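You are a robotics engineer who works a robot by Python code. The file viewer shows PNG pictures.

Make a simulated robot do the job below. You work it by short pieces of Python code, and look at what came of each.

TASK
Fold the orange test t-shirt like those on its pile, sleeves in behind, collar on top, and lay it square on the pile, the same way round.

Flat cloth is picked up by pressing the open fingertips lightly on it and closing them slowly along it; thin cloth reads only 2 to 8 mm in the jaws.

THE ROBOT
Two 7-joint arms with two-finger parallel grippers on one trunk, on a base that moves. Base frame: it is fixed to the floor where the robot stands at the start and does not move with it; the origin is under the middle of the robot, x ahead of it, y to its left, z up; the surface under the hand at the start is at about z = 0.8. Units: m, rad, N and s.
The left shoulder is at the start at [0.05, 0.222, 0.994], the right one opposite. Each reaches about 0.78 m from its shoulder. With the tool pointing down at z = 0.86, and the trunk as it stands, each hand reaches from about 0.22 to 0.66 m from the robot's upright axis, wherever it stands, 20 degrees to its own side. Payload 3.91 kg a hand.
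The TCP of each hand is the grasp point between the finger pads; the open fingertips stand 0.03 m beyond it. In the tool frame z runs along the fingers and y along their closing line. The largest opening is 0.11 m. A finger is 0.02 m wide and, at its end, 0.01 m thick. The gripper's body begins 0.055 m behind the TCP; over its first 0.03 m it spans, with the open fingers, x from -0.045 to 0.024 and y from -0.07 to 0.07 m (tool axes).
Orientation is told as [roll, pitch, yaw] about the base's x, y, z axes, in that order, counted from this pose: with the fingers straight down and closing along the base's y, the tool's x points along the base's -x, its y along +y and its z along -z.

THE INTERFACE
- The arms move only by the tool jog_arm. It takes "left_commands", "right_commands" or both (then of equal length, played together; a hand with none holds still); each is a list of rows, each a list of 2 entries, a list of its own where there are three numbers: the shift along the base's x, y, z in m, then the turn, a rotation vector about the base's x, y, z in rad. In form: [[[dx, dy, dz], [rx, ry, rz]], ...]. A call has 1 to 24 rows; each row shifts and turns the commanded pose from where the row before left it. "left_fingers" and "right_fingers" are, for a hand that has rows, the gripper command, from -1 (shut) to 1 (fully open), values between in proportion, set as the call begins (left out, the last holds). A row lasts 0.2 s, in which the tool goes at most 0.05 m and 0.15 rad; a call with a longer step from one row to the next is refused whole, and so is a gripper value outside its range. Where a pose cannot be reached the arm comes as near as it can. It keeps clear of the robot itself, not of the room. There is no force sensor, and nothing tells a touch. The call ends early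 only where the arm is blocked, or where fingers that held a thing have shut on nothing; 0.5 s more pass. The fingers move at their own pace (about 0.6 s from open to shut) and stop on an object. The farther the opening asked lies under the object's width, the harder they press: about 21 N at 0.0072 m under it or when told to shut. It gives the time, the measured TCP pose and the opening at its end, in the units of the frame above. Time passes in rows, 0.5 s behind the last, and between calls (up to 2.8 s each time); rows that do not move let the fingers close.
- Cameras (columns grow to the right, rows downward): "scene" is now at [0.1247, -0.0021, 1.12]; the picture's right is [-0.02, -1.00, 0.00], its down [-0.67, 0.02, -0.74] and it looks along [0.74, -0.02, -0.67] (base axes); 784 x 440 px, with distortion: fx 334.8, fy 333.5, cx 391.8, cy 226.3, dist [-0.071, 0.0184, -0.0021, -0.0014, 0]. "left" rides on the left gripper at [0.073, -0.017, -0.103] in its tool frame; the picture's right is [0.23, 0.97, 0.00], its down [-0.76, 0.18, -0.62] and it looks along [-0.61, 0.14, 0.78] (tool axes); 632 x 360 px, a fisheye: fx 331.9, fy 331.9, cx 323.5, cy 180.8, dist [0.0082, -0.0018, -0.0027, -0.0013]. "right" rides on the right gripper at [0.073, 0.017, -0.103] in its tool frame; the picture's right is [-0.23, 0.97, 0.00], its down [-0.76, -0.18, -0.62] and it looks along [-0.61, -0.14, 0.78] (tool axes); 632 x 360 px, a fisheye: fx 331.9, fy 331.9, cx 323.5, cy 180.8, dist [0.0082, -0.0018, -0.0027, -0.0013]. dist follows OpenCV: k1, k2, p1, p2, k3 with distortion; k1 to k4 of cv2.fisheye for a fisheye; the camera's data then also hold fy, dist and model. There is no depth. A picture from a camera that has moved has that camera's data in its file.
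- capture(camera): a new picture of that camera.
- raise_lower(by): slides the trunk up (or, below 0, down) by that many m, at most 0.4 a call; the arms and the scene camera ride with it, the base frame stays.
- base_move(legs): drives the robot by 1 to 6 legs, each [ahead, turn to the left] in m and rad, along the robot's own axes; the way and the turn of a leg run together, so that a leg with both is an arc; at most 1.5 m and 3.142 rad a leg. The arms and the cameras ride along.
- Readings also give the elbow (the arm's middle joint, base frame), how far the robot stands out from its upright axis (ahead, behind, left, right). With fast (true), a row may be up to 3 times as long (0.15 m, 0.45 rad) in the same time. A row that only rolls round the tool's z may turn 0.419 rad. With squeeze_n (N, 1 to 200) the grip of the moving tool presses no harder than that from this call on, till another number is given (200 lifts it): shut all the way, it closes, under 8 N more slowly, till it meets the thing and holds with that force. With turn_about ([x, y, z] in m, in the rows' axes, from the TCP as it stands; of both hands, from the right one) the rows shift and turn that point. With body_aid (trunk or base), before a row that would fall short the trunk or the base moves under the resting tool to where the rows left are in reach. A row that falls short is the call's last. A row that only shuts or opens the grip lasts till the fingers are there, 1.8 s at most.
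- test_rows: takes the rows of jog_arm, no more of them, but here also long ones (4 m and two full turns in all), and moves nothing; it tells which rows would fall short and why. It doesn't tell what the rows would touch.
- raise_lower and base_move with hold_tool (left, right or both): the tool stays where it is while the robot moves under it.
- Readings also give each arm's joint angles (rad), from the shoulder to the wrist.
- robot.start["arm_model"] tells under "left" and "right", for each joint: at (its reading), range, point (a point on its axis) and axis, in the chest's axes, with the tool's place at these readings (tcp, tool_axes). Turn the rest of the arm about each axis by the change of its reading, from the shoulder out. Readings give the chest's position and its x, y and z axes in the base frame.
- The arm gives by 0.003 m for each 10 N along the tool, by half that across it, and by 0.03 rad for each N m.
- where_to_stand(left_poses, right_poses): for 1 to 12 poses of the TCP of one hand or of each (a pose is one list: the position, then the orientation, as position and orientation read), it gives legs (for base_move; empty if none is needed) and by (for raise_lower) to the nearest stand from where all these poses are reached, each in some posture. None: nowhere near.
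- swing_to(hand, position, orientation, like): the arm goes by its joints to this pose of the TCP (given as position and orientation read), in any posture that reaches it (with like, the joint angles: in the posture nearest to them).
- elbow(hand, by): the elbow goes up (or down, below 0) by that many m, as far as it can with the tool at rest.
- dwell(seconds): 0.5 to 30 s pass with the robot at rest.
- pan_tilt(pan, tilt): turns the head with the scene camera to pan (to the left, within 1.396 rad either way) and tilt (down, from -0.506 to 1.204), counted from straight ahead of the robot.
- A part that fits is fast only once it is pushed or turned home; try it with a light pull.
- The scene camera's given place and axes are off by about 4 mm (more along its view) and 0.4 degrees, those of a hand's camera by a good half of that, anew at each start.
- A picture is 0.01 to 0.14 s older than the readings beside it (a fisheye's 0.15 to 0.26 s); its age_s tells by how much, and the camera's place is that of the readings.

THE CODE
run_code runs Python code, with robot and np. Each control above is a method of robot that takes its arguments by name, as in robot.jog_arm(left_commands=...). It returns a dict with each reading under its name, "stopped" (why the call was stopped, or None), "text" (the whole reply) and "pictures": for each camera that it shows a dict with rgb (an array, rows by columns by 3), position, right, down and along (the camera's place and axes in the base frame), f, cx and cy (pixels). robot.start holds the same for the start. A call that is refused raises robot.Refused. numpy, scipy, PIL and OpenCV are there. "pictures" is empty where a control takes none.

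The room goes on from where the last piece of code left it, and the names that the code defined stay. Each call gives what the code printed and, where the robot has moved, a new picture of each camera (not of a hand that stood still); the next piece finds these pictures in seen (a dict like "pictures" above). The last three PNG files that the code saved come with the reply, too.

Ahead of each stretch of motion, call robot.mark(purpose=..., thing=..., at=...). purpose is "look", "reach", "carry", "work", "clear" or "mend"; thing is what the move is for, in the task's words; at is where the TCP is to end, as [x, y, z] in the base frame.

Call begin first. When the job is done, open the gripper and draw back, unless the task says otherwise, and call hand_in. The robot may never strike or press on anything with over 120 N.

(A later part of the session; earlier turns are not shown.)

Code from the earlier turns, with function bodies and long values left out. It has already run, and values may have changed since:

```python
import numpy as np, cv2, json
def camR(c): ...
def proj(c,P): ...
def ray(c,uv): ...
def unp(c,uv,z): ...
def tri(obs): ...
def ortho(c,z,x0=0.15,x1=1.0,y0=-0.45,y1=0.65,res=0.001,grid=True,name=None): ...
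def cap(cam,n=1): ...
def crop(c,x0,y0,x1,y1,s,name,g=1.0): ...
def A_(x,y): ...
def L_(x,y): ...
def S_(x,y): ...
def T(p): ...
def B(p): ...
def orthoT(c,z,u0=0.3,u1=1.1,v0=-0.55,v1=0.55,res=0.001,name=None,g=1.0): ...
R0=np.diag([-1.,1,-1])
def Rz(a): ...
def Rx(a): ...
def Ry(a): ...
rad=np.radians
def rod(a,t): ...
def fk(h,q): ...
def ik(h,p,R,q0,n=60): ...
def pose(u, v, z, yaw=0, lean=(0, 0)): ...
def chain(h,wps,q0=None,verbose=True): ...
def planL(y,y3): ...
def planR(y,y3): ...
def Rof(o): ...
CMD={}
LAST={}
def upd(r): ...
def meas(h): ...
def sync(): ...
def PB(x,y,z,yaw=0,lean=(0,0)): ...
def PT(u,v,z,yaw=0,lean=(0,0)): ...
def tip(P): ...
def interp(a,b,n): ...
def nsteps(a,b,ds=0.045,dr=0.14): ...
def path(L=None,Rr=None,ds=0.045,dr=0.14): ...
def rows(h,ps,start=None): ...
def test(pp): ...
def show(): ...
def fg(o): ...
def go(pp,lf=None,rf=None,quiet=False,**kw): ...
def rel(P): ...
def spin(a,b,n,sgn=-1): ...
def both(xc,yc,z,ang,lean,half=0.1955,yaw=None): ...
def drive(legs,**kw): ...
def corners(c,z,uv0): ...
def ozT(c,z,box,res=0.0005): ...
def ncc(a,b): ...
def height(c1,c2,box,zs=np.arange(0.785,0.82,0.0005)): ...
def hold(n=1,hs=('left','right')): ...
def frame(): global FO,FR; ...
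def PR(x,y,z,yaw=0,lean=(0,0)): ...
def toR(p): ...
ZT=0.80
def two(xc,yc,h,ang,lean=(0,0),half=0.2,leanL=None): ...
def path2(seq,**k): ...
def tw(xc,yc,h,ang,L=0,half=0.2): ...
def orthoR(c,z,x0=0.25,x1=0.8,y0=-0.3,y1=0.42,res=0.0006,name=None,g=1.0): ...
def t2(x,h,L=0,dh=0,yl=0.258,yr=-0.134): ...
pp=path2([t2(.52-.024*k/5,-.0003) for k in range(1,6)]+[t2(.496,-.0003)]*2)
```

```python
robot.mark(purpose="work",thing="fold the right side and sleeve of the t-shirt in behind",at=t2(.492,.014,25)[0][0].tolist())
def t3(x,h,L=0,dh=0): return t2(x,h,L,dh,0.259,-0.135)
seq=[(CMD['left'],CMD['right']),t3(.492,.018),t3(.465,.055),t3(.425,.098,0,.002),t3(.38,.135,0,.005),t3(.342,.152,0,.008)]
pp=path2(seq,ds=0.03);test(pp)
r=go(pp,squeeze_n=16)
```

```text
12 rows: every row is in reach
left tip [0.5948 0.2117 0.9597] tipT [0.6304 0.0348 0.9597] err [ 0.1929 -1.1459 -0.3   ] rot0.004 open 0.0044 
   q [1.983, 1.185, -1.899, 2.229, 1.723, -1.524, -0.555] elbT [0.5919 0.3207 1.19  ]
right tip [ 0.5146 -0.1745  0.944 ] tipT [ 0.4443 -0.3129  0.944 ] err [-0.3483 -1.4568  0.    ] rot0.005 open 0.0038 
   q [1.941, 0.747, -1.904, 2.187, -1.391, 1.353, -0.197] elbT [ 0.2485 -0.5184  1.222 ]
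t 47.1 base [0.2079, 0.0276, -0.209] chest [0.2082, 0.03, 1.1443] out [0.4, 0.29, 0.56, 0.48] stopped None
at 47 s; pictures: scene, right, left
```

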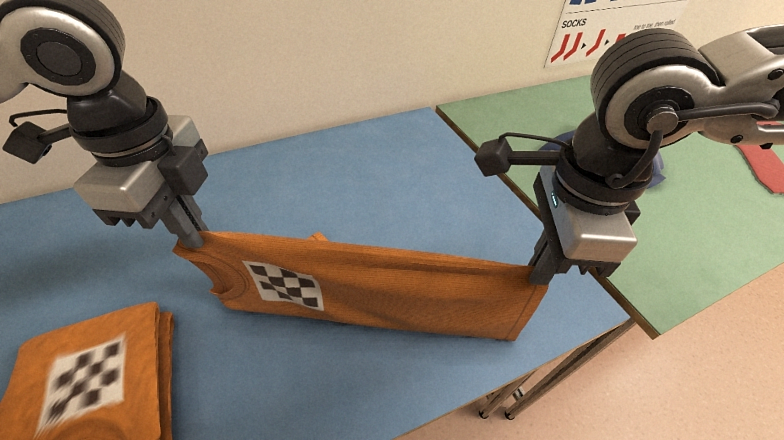

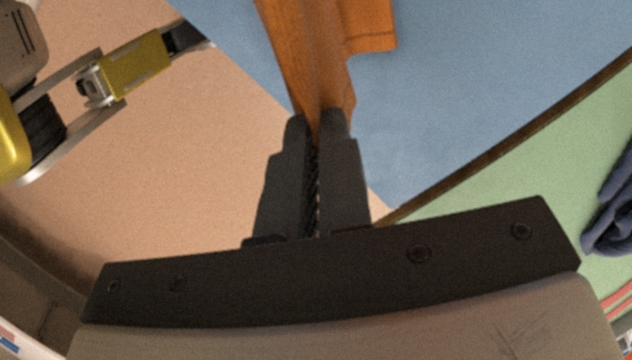

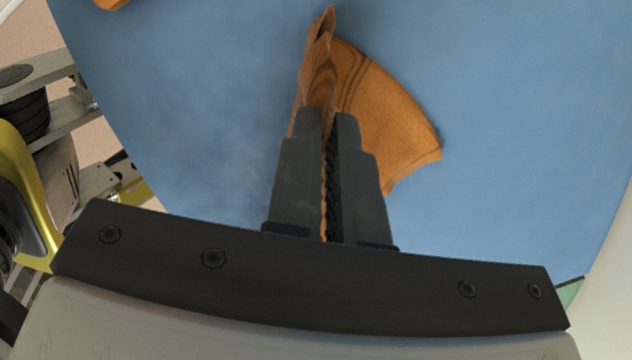

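```python
l4=cap('left',3);r4=cap('right',3)
crop(l4,260,0,460,220,5,'a.png',0.75);crop(r4,230,0,430,170,5,'b.png',0.75)
orthoR(l4,0.805,0.25,0.6,0.05,0.34,0.0004,'o0.png');
print(toR(unp(r4,[(396,49)],0.804)))
```

```text
[[ 0.4021 -0.1501  0.804 ]]
at 49 s; pictures: a.png, b.png, o0.png
```

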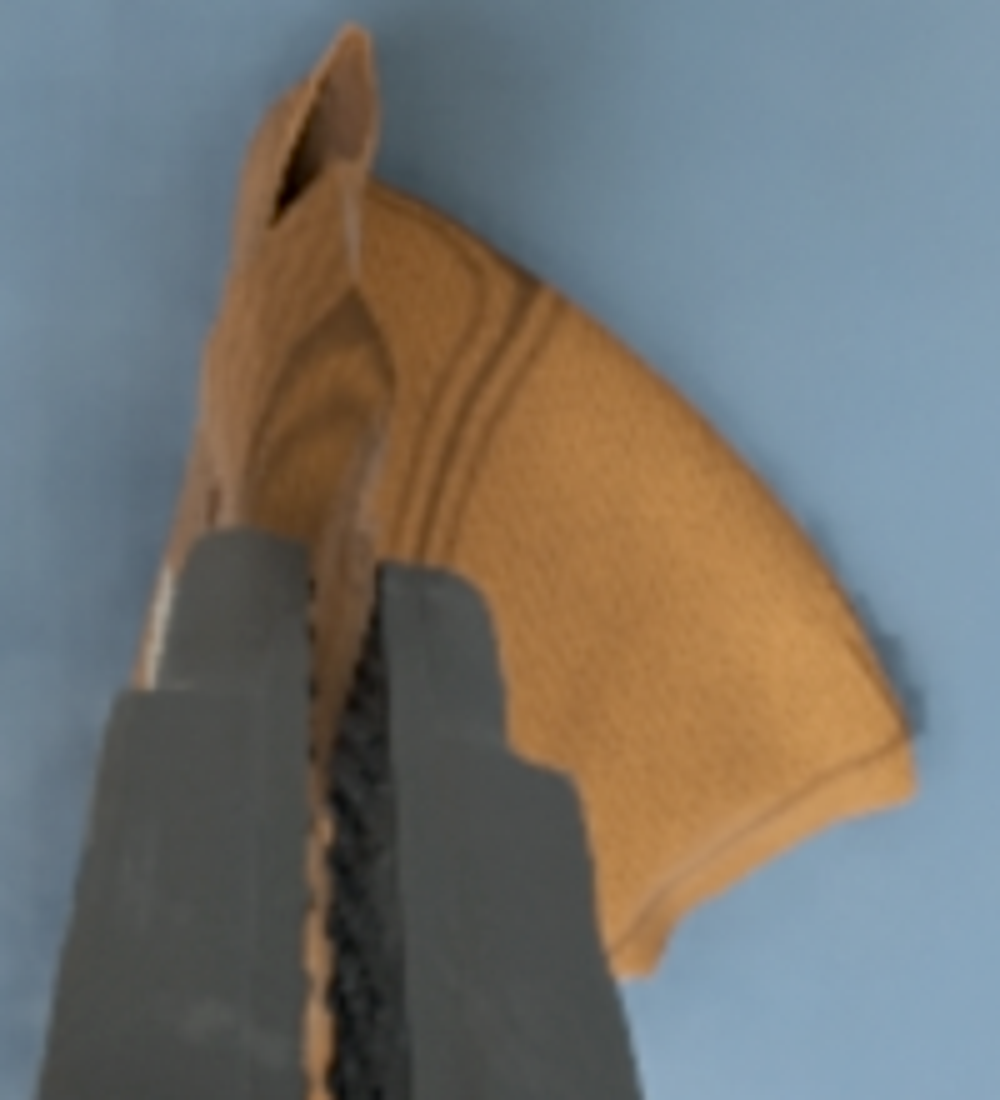

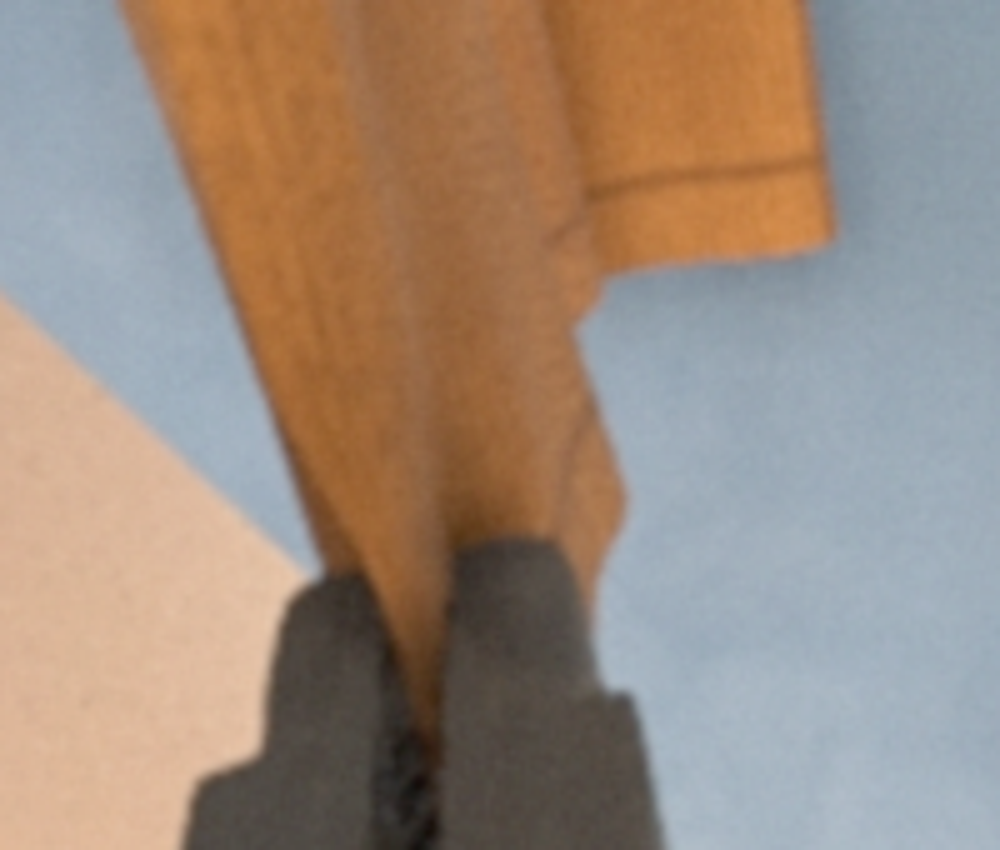

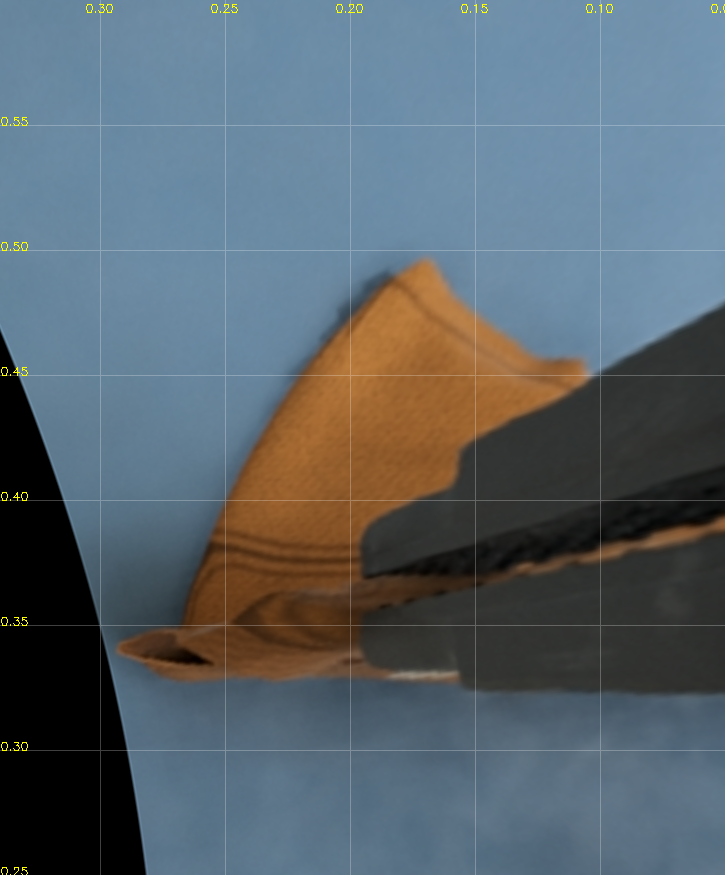

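```python
show()
seq=[t3(.345,.157,0,.012),t3(.385,.133,8,.007),t3(.44,.079,18,.002),t3(.476,.036,25),t3(.490,.015,25)]
pp=path2(seq,ds=0.025)
t=robot.test_rows(**{h+'_commands':rows(h,ps) for h,ps in pp.items()});print(len(pp['left']),t['text'])
if 'every row' in t['text']:
    r=go(pp)
    s=cap('scene',2);orthoR(s,0.81,name='o0.png');
```

```text
left tip [0.5948 0.2117 0.9597] tipT [0.6304 0.0348 0.9597] err [ 0.1929 -1.1459 -0.3   ] rot0.004 open 0.0044 
   q [1.983, 1.185, -1.899, 2.229, 1.723, -1.524, -0.555] elbT [0.5919 0.3207 1.19  ]
right tip [ 0.5146 -0.1745  0.944 ] tipT [ 0.4443 -0.3129  0.944 ] err [-0.3483 -1.4568  0.    ] rot0.005 open 0.0038 
   q [1.941, 0.747, -1.904, 2.187, -1.391, 1.353, -0.197] elbT [ 0.2485 -0.5184  1.222 ]
t 47.1 base [0.2079, 0.0276, -0.209] chest [0.2082, 0.03, 1.1443] out [0.4, 0.29, 0.56, 0.48] stopped None
13 every row is in reach
left tip [0.7392 0.1808 0.815 ] tipT [ 0.7601 -0.0356  0.815 ] err [-0.2092 -1.2028  0.0108] rot0.004 open 0.0043 
   q [1.478, 0.469, -1.934, 0.873, 1.932, -1.614, -1.215] elbT [0.6535 0.1159 1.112 ]
right tip [ 0.6595 -0.2039  0.8152] tipT [ 0.575  -0.3821  0.8152] err [-0.1504 -0.1137  0.2108] rot0.003 open 0.0038 
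   q [1.461, 0.209, -1.915, 0.787, -1.155, 1.613, -1.04] elbT [ 0.3832 -0.4258  1.106 ]
t 51.7 base [0.2079, 0.0276, -0.209] chest [0.208, 0.0302, 1.1448] out [0.64, 0.29, 0.41, 0.34] stopped None
at 52 s; pictures: scene, right, left, o0.png
```

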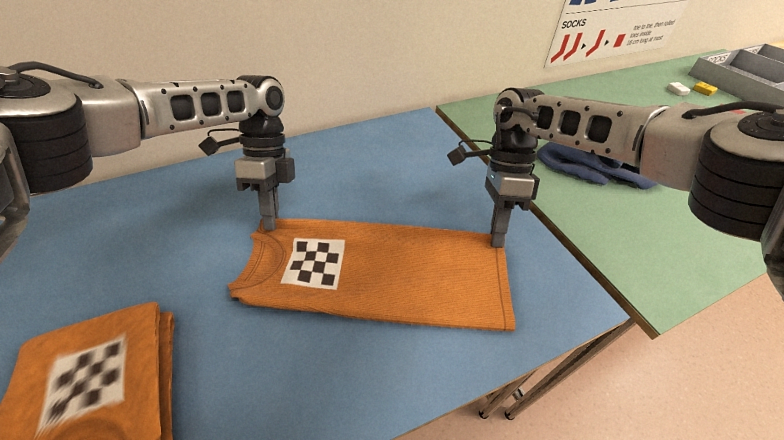

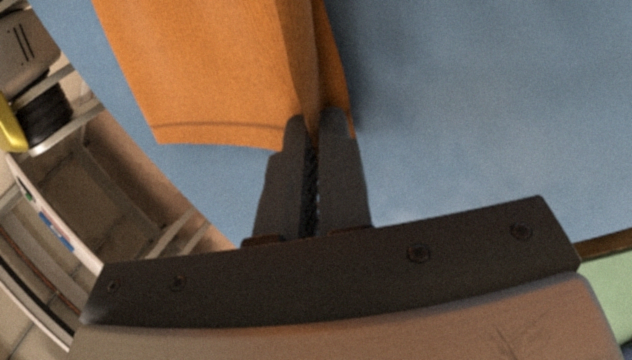

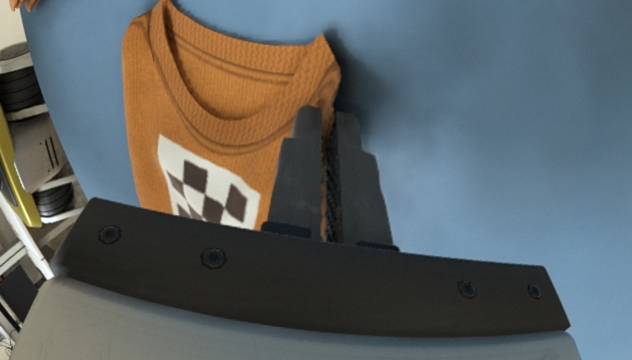

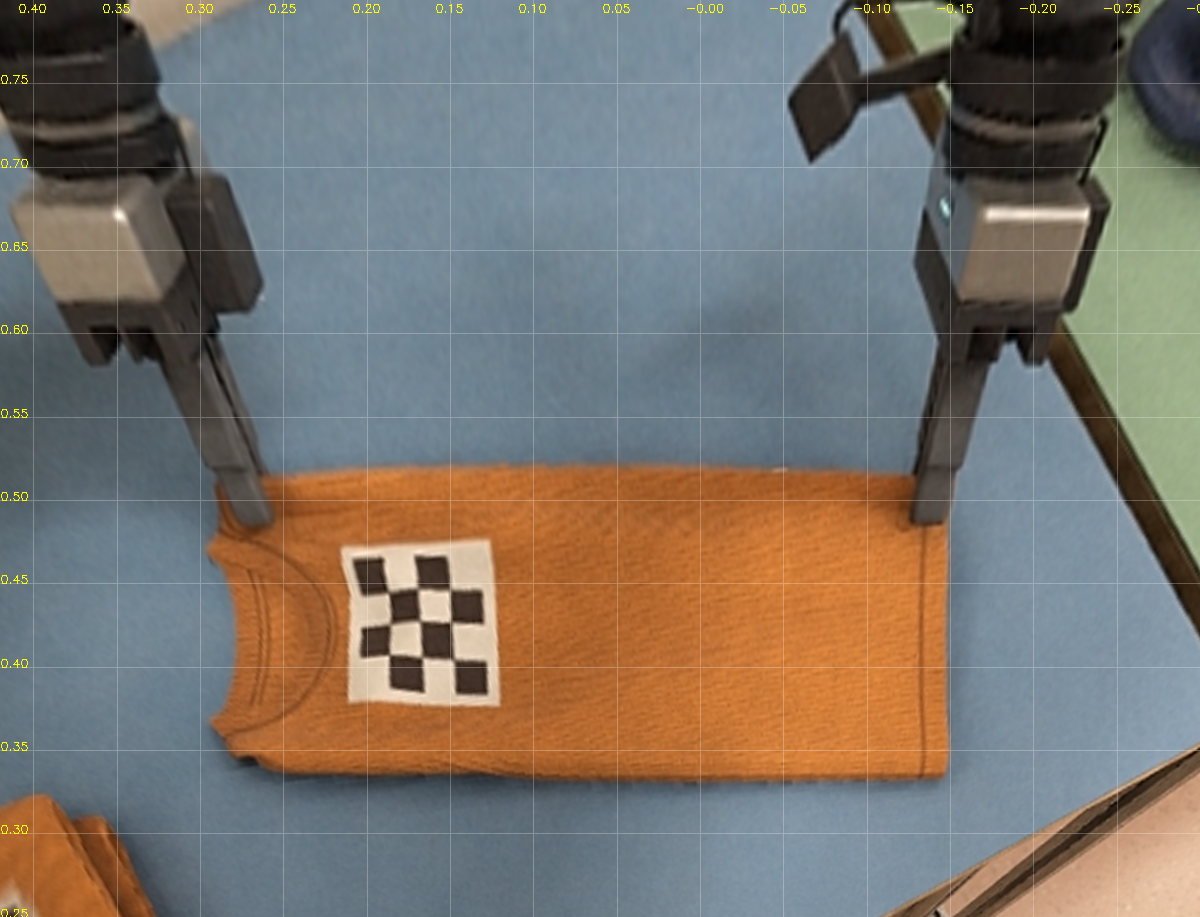

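```python
l5=cap('left',3);r5=cap('right',4)
crop(r5,240,0,400,170,7,'a.png',0.7);crop(l5,260,10,400,170,7,'b.png',0.7)
orthoR(r5,0.805,0.42,0.58,-0.2,-0.05,0.0002,'o0.png',0.7);
```

```text
at 52 s; pictures: a.png, b.png, o0.png
```

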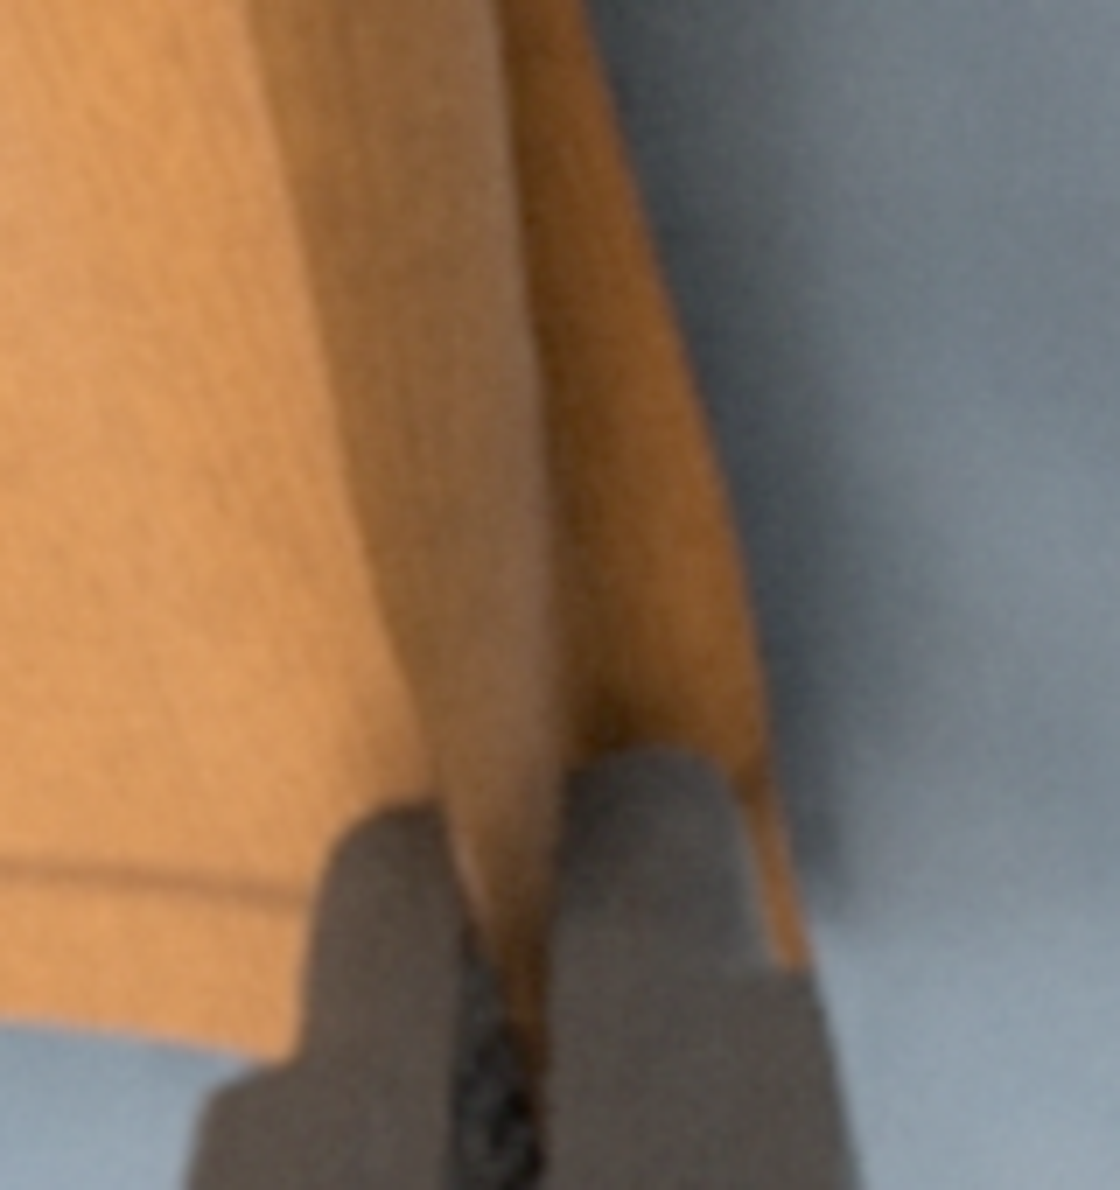

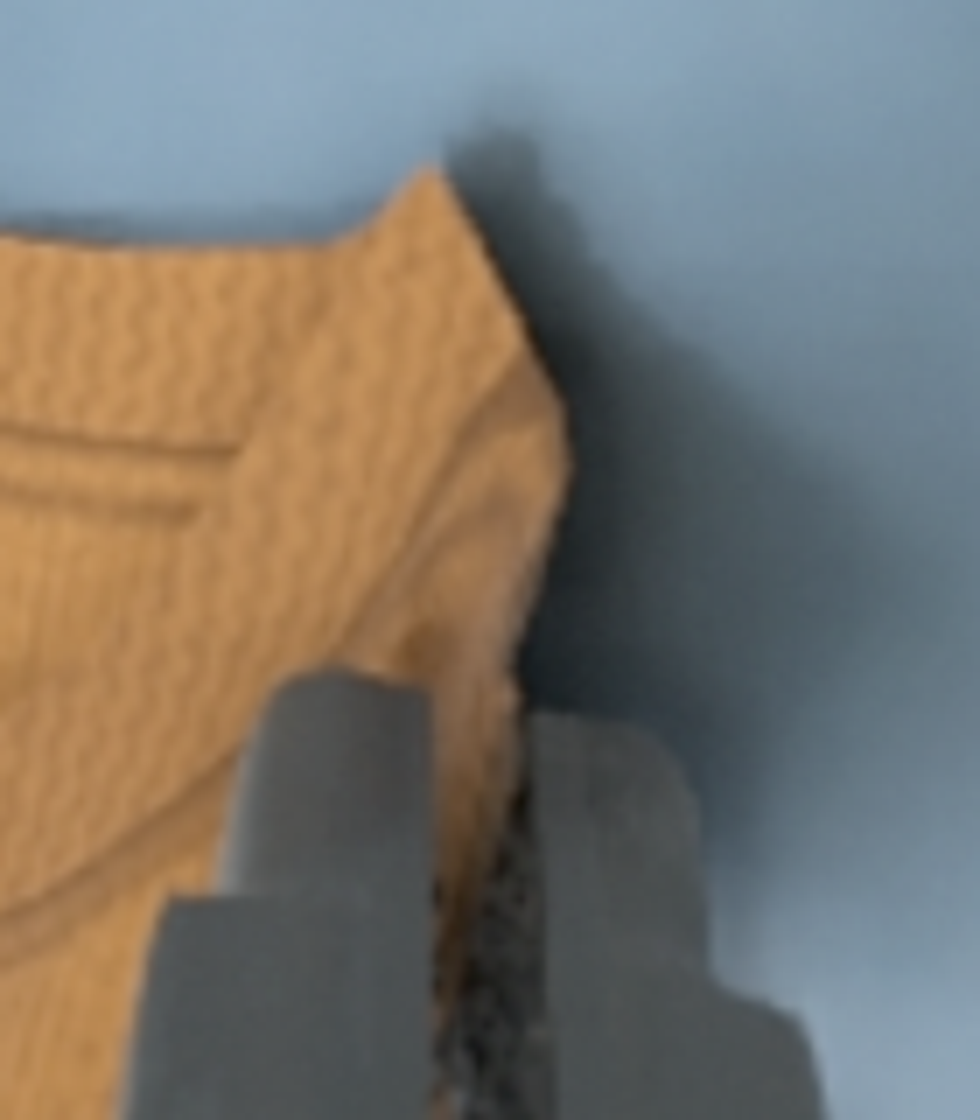

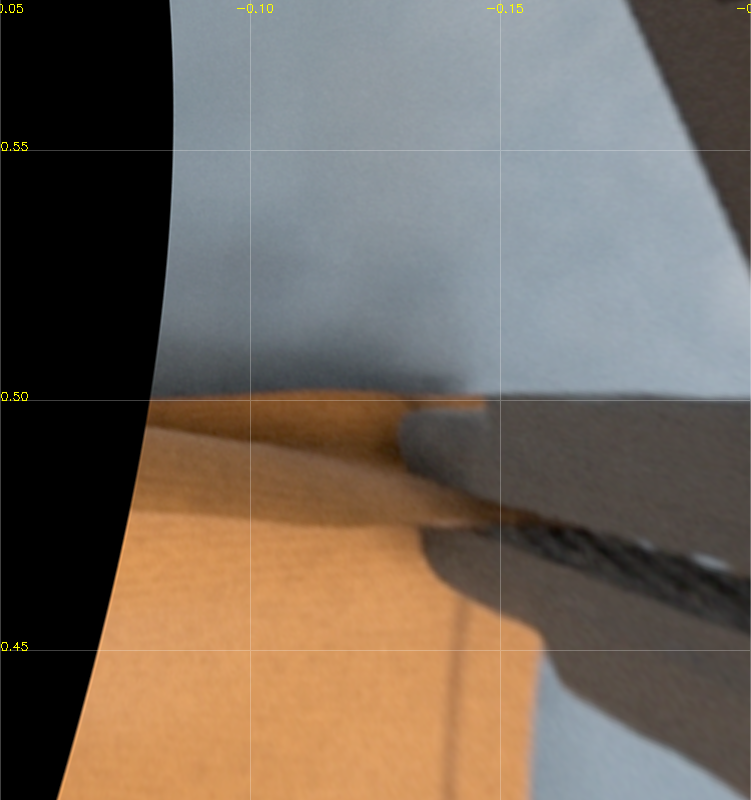

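```python
ym=0.067
def g3(h,xl=0.497,xr=0.352,y=ym): return PR(xl,y,ZT+h,-180,(4,0)),PR(xr,y,ZT+h,-180,(-10,0))
rel3=[t3(.499,.032,22),t3(.506,.065,14)]
mid=(PR(.50,.17,ZT+.085,-135,(7,0)),PR(.39,-.06,ZT+.085,-135,(0,0)))
pp=path2(rel3+[mid,g3(.055)],ds=0.045,dr=0.14);test(pp)
def hang(xc,yc,z,ang,L,half=0.0735):
    Rr=Rz(rad(ang));out=[]
    for sg,lo in [(1,4),(-1,-10)]:
        R=Rr@Rx(rad(L))@Ry(rad(lo))@Rz(np.pi)@R0
        tp=np.array([xc,yc,z])+Rr@np.array([sg*half,0,0]);out.append((FO+FR@(tp-0.03*R[:,2]),FR@R))
    return tuple(out)
H=21
def onpile(u,v,z,L,dirn=1.5,H=H):
    q=Rz(rad(-H))@np.array([u-0.208,v+0.03,0]);return hang(q[0],q[1],z,90+dirn-H,L)
seq=rel3+[mid,g3(.055),g3(0),hang(.4245,ym,.92,0,0),hang(.41,.075,1.02,10,0),hang(.35,.12,1.06,40,10),onpile(.41,.225,1.06,20),onpile(.435,.225,1.02,20),onpile(.475,.226,1.0,20),onpile(.55,.228,.935,20),onpile(.615,.23,.875,20),onpile(.637,.23,.857,20),onpile(.655,.23,.91,12)]
test({'left':[a for a,b in seq],'right':[b for a,b in seq]})
```

```text
14 rows: every row is in reach
15 rows: every row is in reach
at 52 s; pictures: scene
```

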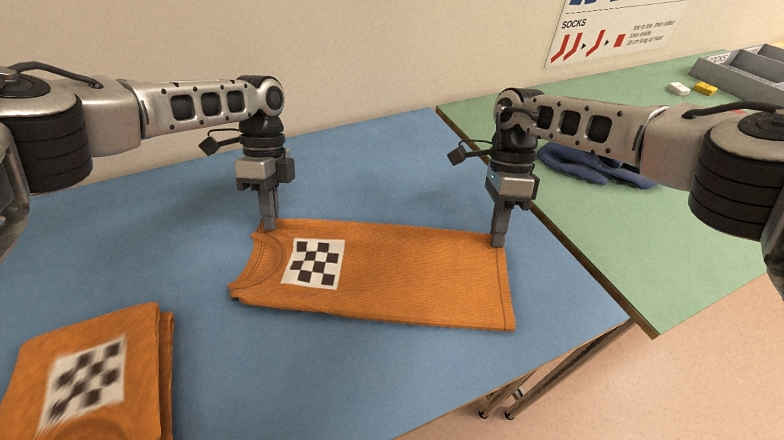

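```python
robot.mark(purpose="clear",thing="the second fold of the t-shirt",at=rel3[-1][0][0].tolist())
r=go(hold(1),lf=0.026,rf=0.026,quiet=True)
r=go(path2(rel3),lf=0.035,rf=0.035)
s=cap('scene',3);orthoR(s,0.81,0.28,0.6,-0.22,0.36,0.0005,name='o0.png');
```

```text
left tip [0.755  0.1771 0.8648] tipT [ 0.7743 -0.0436  0.8648] err [ 0.0406 -1.714  -0.2089] rot0.000 open 0.0353 
   q [1.634, 0.599, -1.948, 1.145, 1.883, -1.499, -1.084] elbT [0.6553 0.154  1.156 ]
right tip [ 0.6748 -0.208   0.8659] tipT [ 0.5885 -0.3903  0.8659] err [-0.5006 -0.8249  0.8911] rot0.003 open 0.0348 
   q [1.62, 0.339, -1.929, 1.091, -1.204, 1.482, -0.887] elbT [ 0.3606 -0.4566  1.154 ]
t 53.4 base [0.2079, 0.0276, -0.209] chest [0.2079, 0.0301, 1.1473] out [0.61, 0.29, 0.44, 0.38] stopped None
at 53 s; pictures: scene, right, left, o0.png
```

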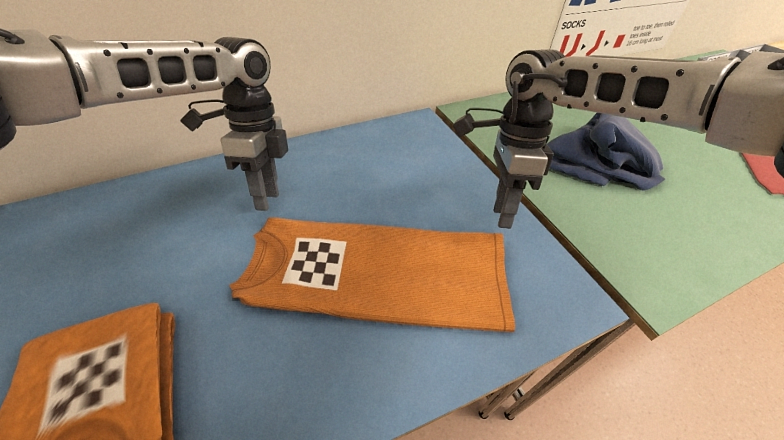

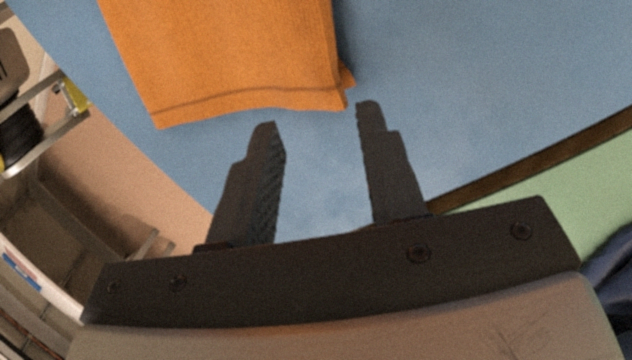

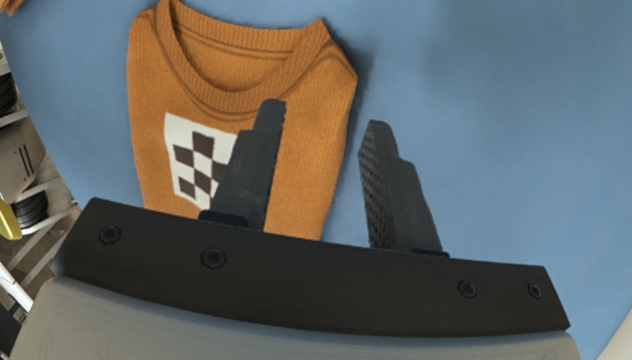

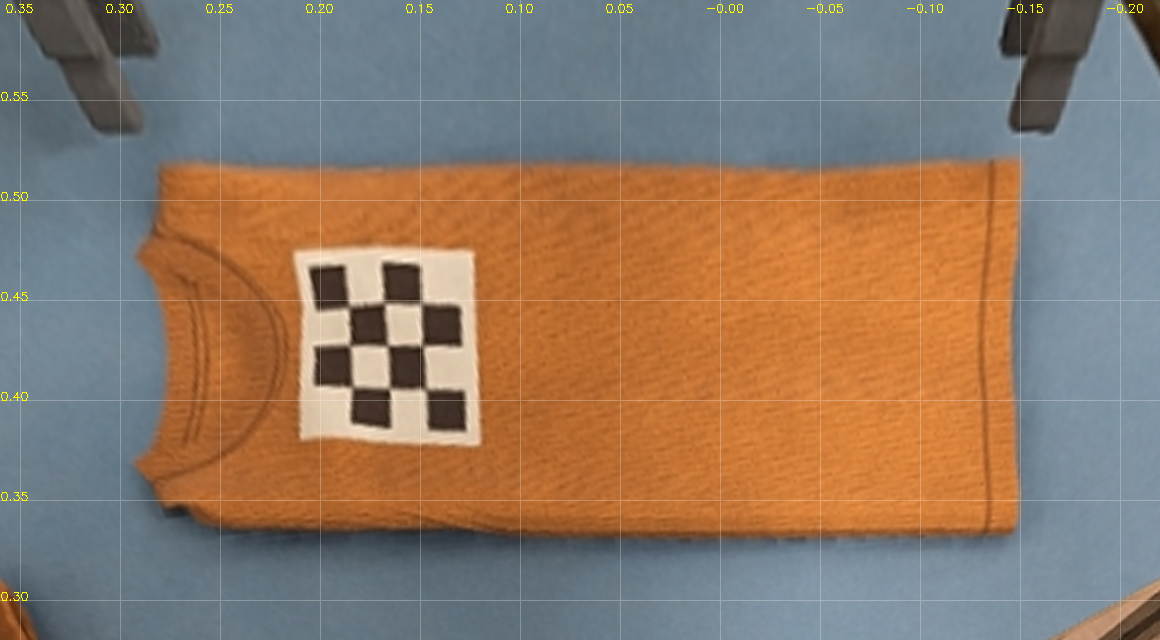

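```python
l6=cap('left',3);r6=cap('right',5)
crop(r6,260,0,390,130,8,'a.png',0.7)
orthoR(r6,0.806,0.3,0.58,-0.2,-0.02,0.0003,'o0.png',0.8);orthoR(l6,0.812,0.3,0.58,0.1,0.33,0.0003,'o1.png',0.8);
```

```text
at 53 s; pictures: a.png, o0.png, o1.png
```

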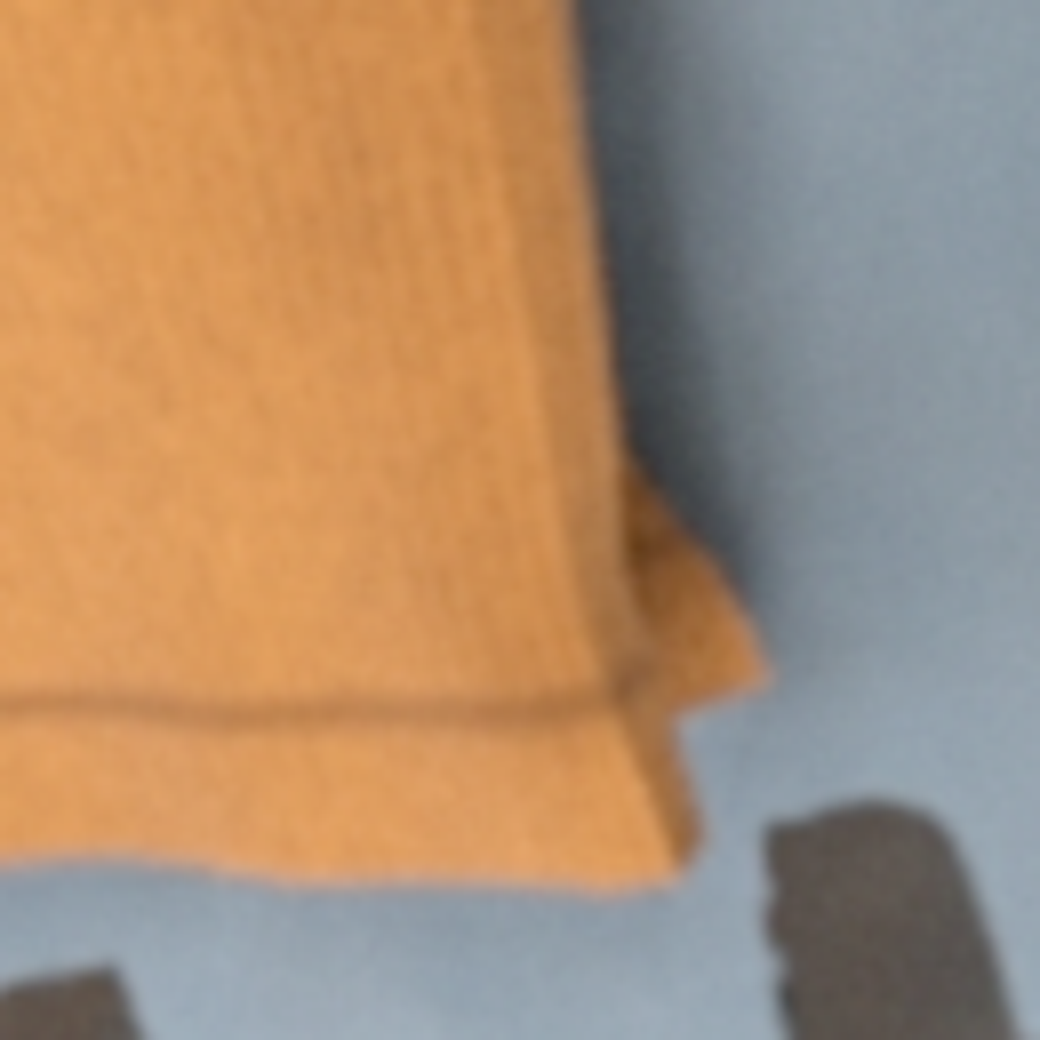

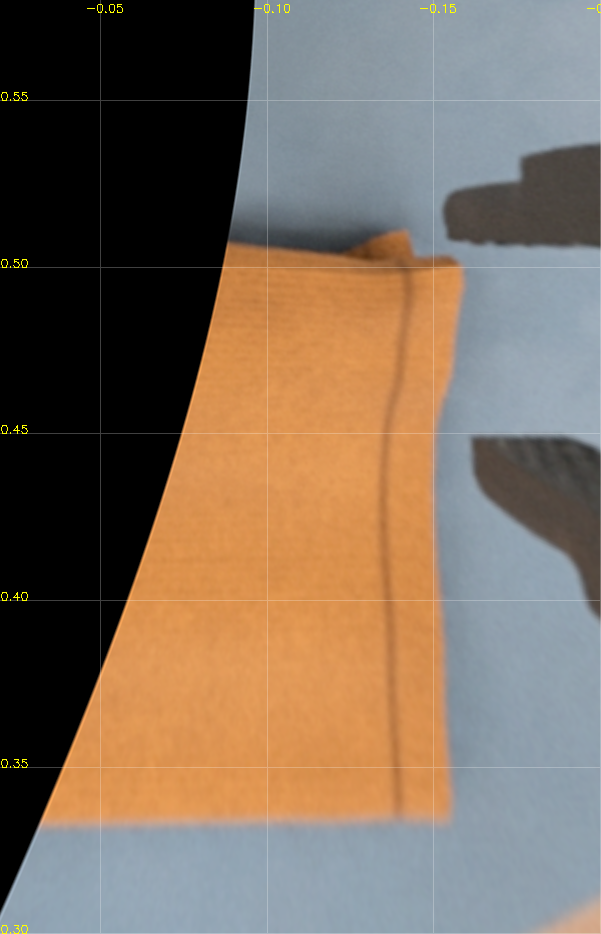

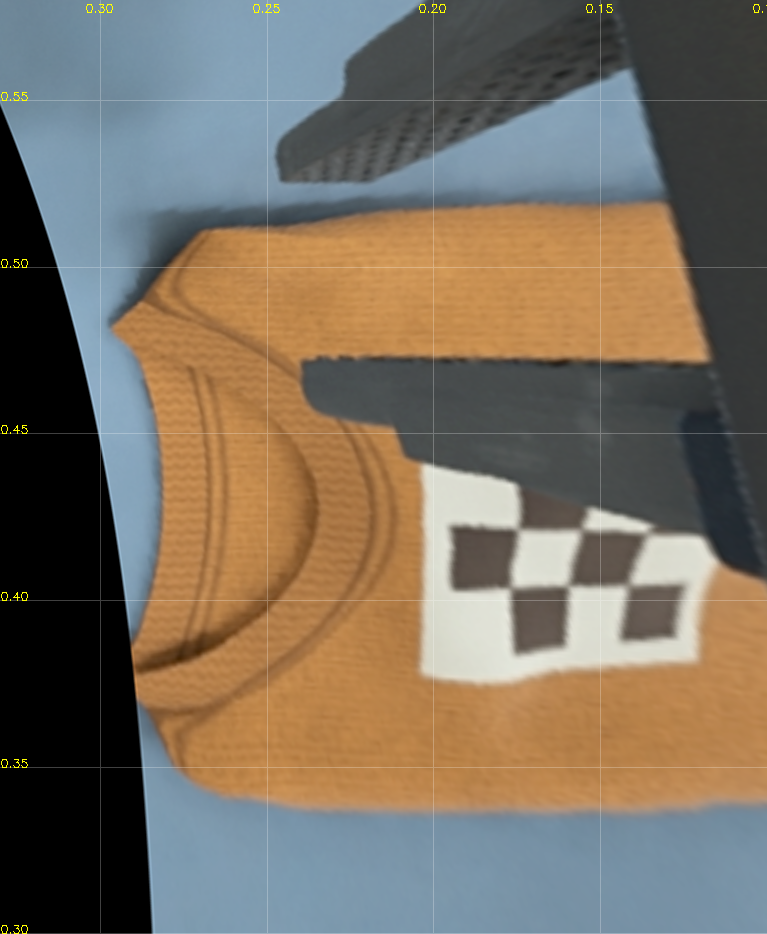

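```python
robot.mark(purpose="reach",thing="the two edges of the t-shirt at mid length",at=g3(0)[0][0].tolist())
pp=path2([mid,g3(.045)],ds=0.045,dr=0.14);test(pp)
r=go(pp,lf=0.06,rf=0.06)
l7=cap('left',2);r7=cap('right',2)
orthoR(l7,0.81,0.3,0.6,-0.12,0.3,0.0004,'o0.png',0.8);orthoR(r7,0.81,0.28,0.5,-0.12,0.3,0.0004,'o1.png',0.8);
```

```text
12 rows: every row is in reach
left tip [ 0.7073 -0.0079  0.8449] tipT [ 0.6762 -0.2076  0.8449] err [-0.056  -0.4919 -0.1269] rot0.005 open 0.0603 
   q [1.571, 0.283, -1.85, 1.278, 1.714, -1.342, -2.176] elbT [0.6443 0.0602 1.139 ]
right tip [0.5648 0.0222 0.8459] tipT [ 0.5481 -0.1384  0.8459] err [-0.7491 -0.4021  0.8558] rot0.002 open 0.0598 
   q [1.803, -0.068, -2.047, 1.787, -1.621, 1.091, 1.855] elbT [ 0.42   -0.3542  1.204 ]
t 56.2 base [0.2079, 0.0276, -0.209] chest [0.2081, 0.0301, 1.1445] out [0.61, 0.29, 0.36, 0.29] stopped None
at 56 s; pictures: scene, right, left, o0.png, o1.png
```

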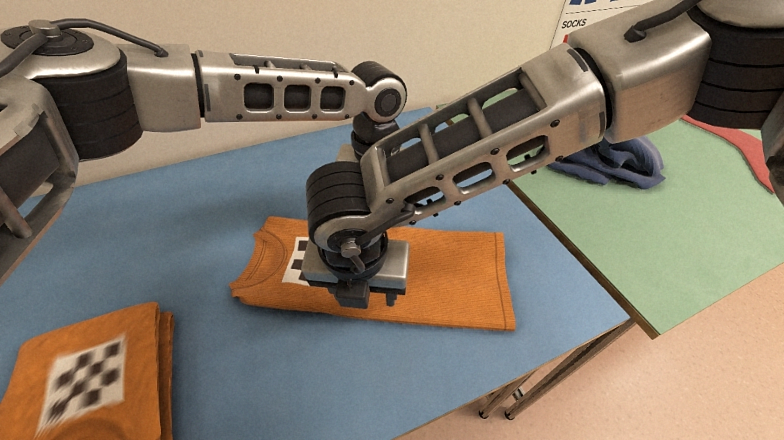

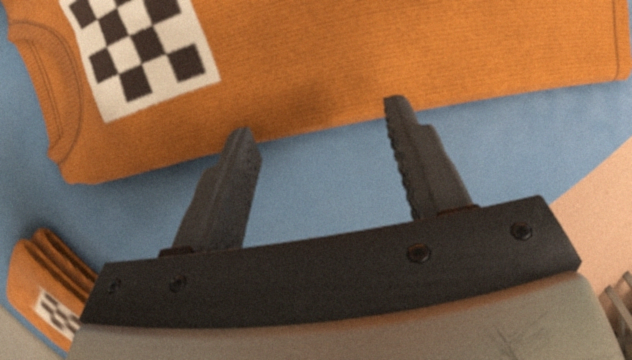

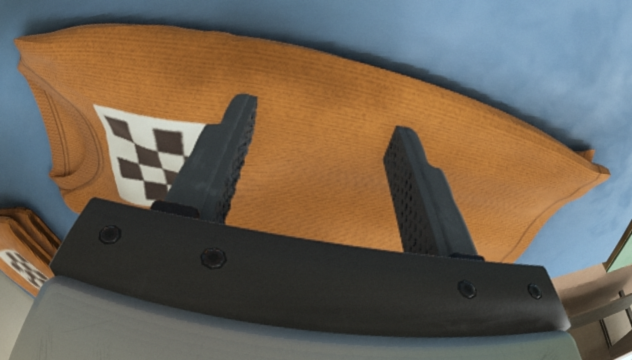

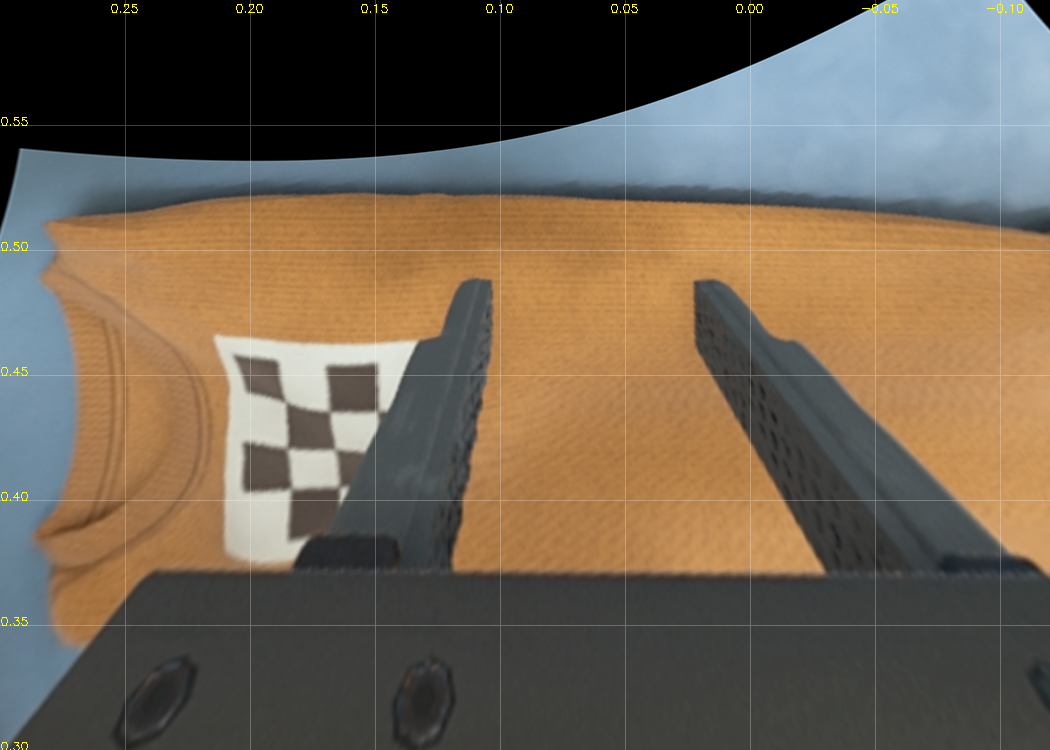

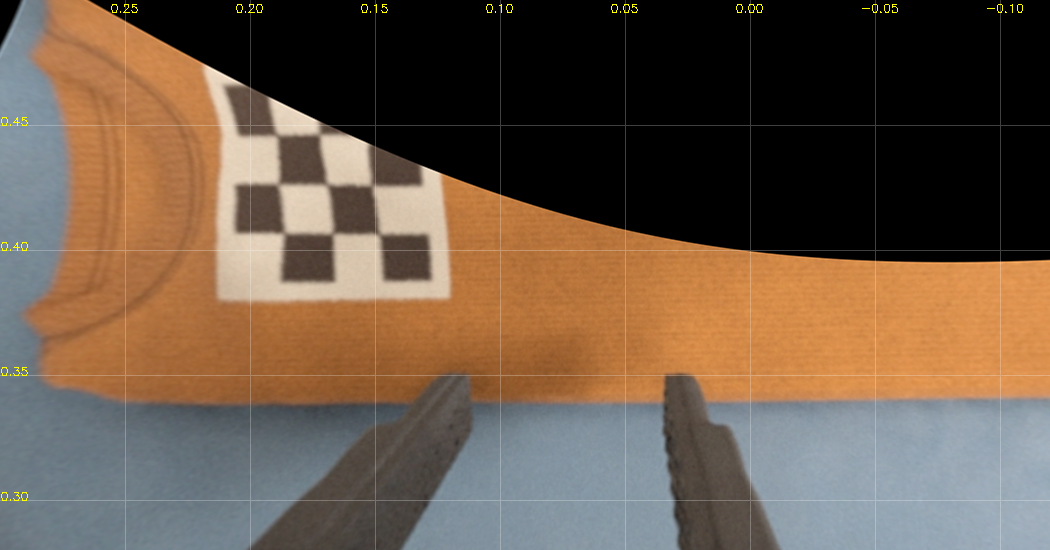

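```python
pp=path2([g3(h,.501,.356) for h in (.022,.008,.003)],ds=0.045)
r=go(pp)
```

```text
left tip [ 0.7118 -0.0086  0.8045] tipT [ 0.6803 -0.2095  0.8045] err [ 0.4306 -0.3644  1.4731] rot0.002 open 0.0603 
   q [1.485, 0.251, -1.864, 1.197, 1.669, -1.288, -2.208] elbT [0.6408 0.0519 1.114 ]
right tip [0.5695 0.021  0.8058] tipT [ 0.5522 -0.1409  0.8058] err [-0.1625 -0.8745  2.7558] rot0.007 open 0.0597 
   q [1.716, -0.096, -2.117, 1.728, -1.703, 1.038, 1.868] elbT [ 0.4258 -0.3486  1.177 ]
t 57.3 base [0.2079, 0.0276, -0.209] chest [0.2076, 0.0301, 1.1447] out [0.61, 0.29, 0.35, 0.29] stopped None
at 57 s; pictures: scene, right, left
```

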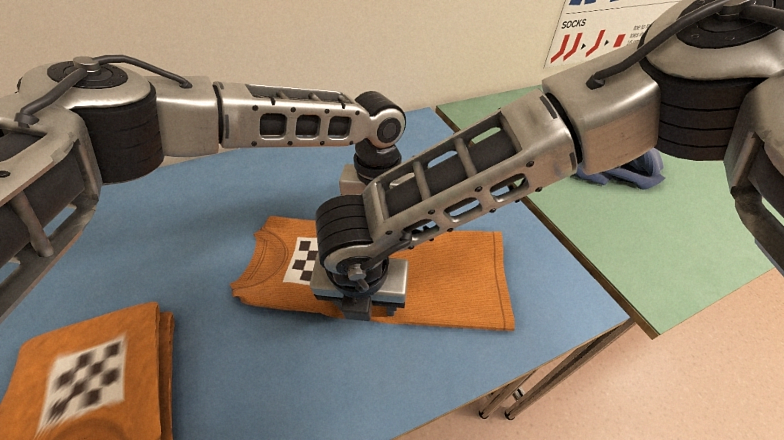

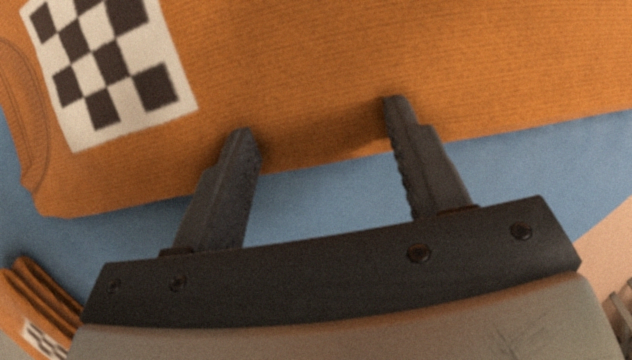

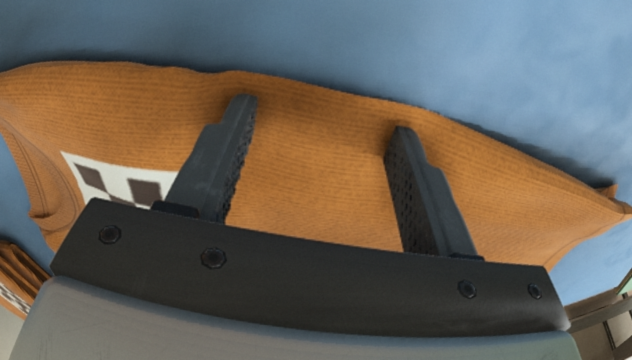

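```python
a=g3(.0018,.501,.356)[0]
r=go({'left':[a]*15,'right':[CMD['right']]*15},lf=0,rf=0,squeeze_n=7.5)
```

```text
left tip [ 0.7118 -0.0095  0.8045] tipT [ 0.6801 -0.2104  0.8045] err [ 0.3306 -1.3644  2.6731] rot0.007 open 0.0075 
   q [1.504, 0.243, -1.894, 1.199, 1.689, -1.272, -2.21] elbT [0.6403 0.05   1.1181]
right tip [0.5694 0.0214 0.8059] tipT [ 0.5522 -0.1405  0.8059] err [-0.3625 -0.4745  2.8558] rot0.010 open 0.0075 
   q [1.726, -0.101, -2.126, 1.731, -1.7, 1.026, 1.874] elbT [ 0.4264 -0.3467  1.18  ]
t 61.9 base [0.2079, 0.0276, -0.209] chest [0.2076, 0.0301, 1.1442] out [0.61, 0.29, 0.35, 0.29] stopped None
at 62 s; pictures: scene, right, left
```

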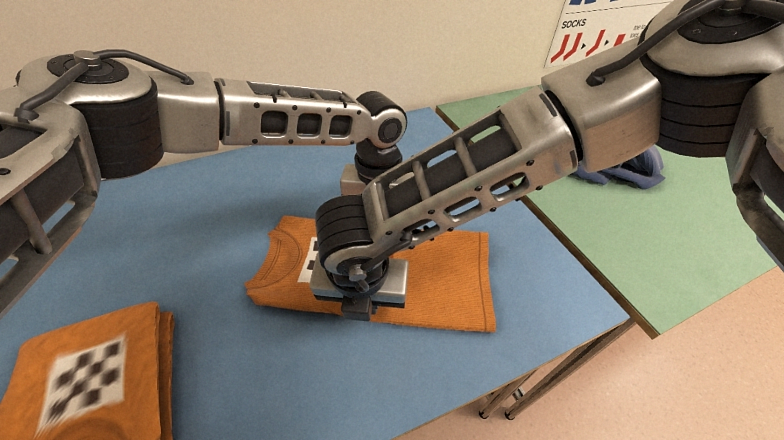

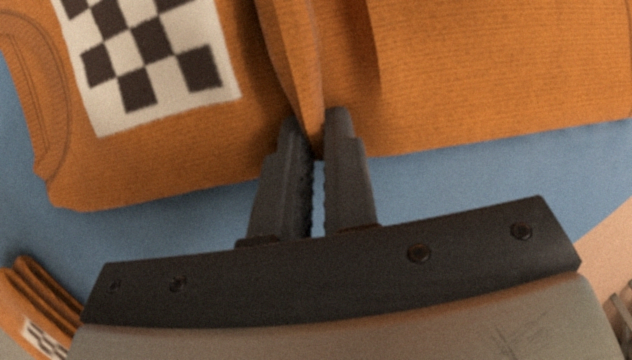

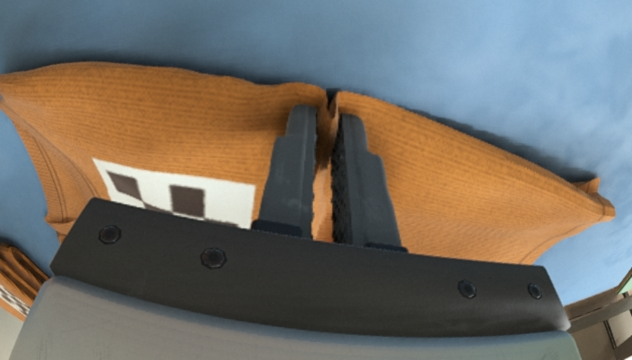

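```python
robot.mark(purpose="carry",thing="the t-shirt, folded in half, to its pile",at=B([0.637,0.303,0.887]).tolist())
seq=[(CMD['left'],CMD['right']),hang(.4285,ym,.825,0,0,.073),hang(.4285,ym,.92,0,0),hang(.425,ym+.003,1.0,0,0),hang(.415,.075,1.045,10,2),hang(.375,.105,1.065,33,9),hang(.325,.138,1.065,54,15),onpile(.41,.225,1.065,20)]
pp=path2(seq,ds=0.04,dr=0.12)
t=robot.test_rows(**{h+'_commands':rows(h,ps) for h,ps in pp.items()});print(len(pp['left']),t['text'])
if 'every row' in t['text']:
    r=go(pp,squeeze_n=16)
    e=toR(LAST['left_elbow']);print('elbow after turn',np.array([.208,-.03,0])+Rz(rad(H))@e)
```

```text
21 every row is in reach
left tip [0.5535 0.1962 1.0648] tipT [0.5864 0.0317 1.0648] err [-0.3488 -0.4206 -0.1221] rot0.005 open 0.0068 
   q [2.176, 0.958, -1.857, 1.99, 2.244, -1.857, -0.855] elbT [0.6066 0.2716 1.246 ]
right tip [0.4763 0.0705 1.0658] tipT [ 0.4768 -0.0671  1.0658] err [-0.7516 -1.0407  0.7375] rot0.006 open 0.0062 
   q [1.82, 0.161, -1.384, 1.84, -1.049, 1.391, 0.52] elbT [ 0.3859 -0.4098  1.221 ]
t 66.6 base [0.2079, 0.0276, -0.209] chest [0.2081, 0.0301, 1.1439] out [0.43, 0.29, 0.52, 0.31] stopped None
elbow after turn [0.2392 0.4693 1.246 ]
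at 67 s; pictures: scene, right, left
```

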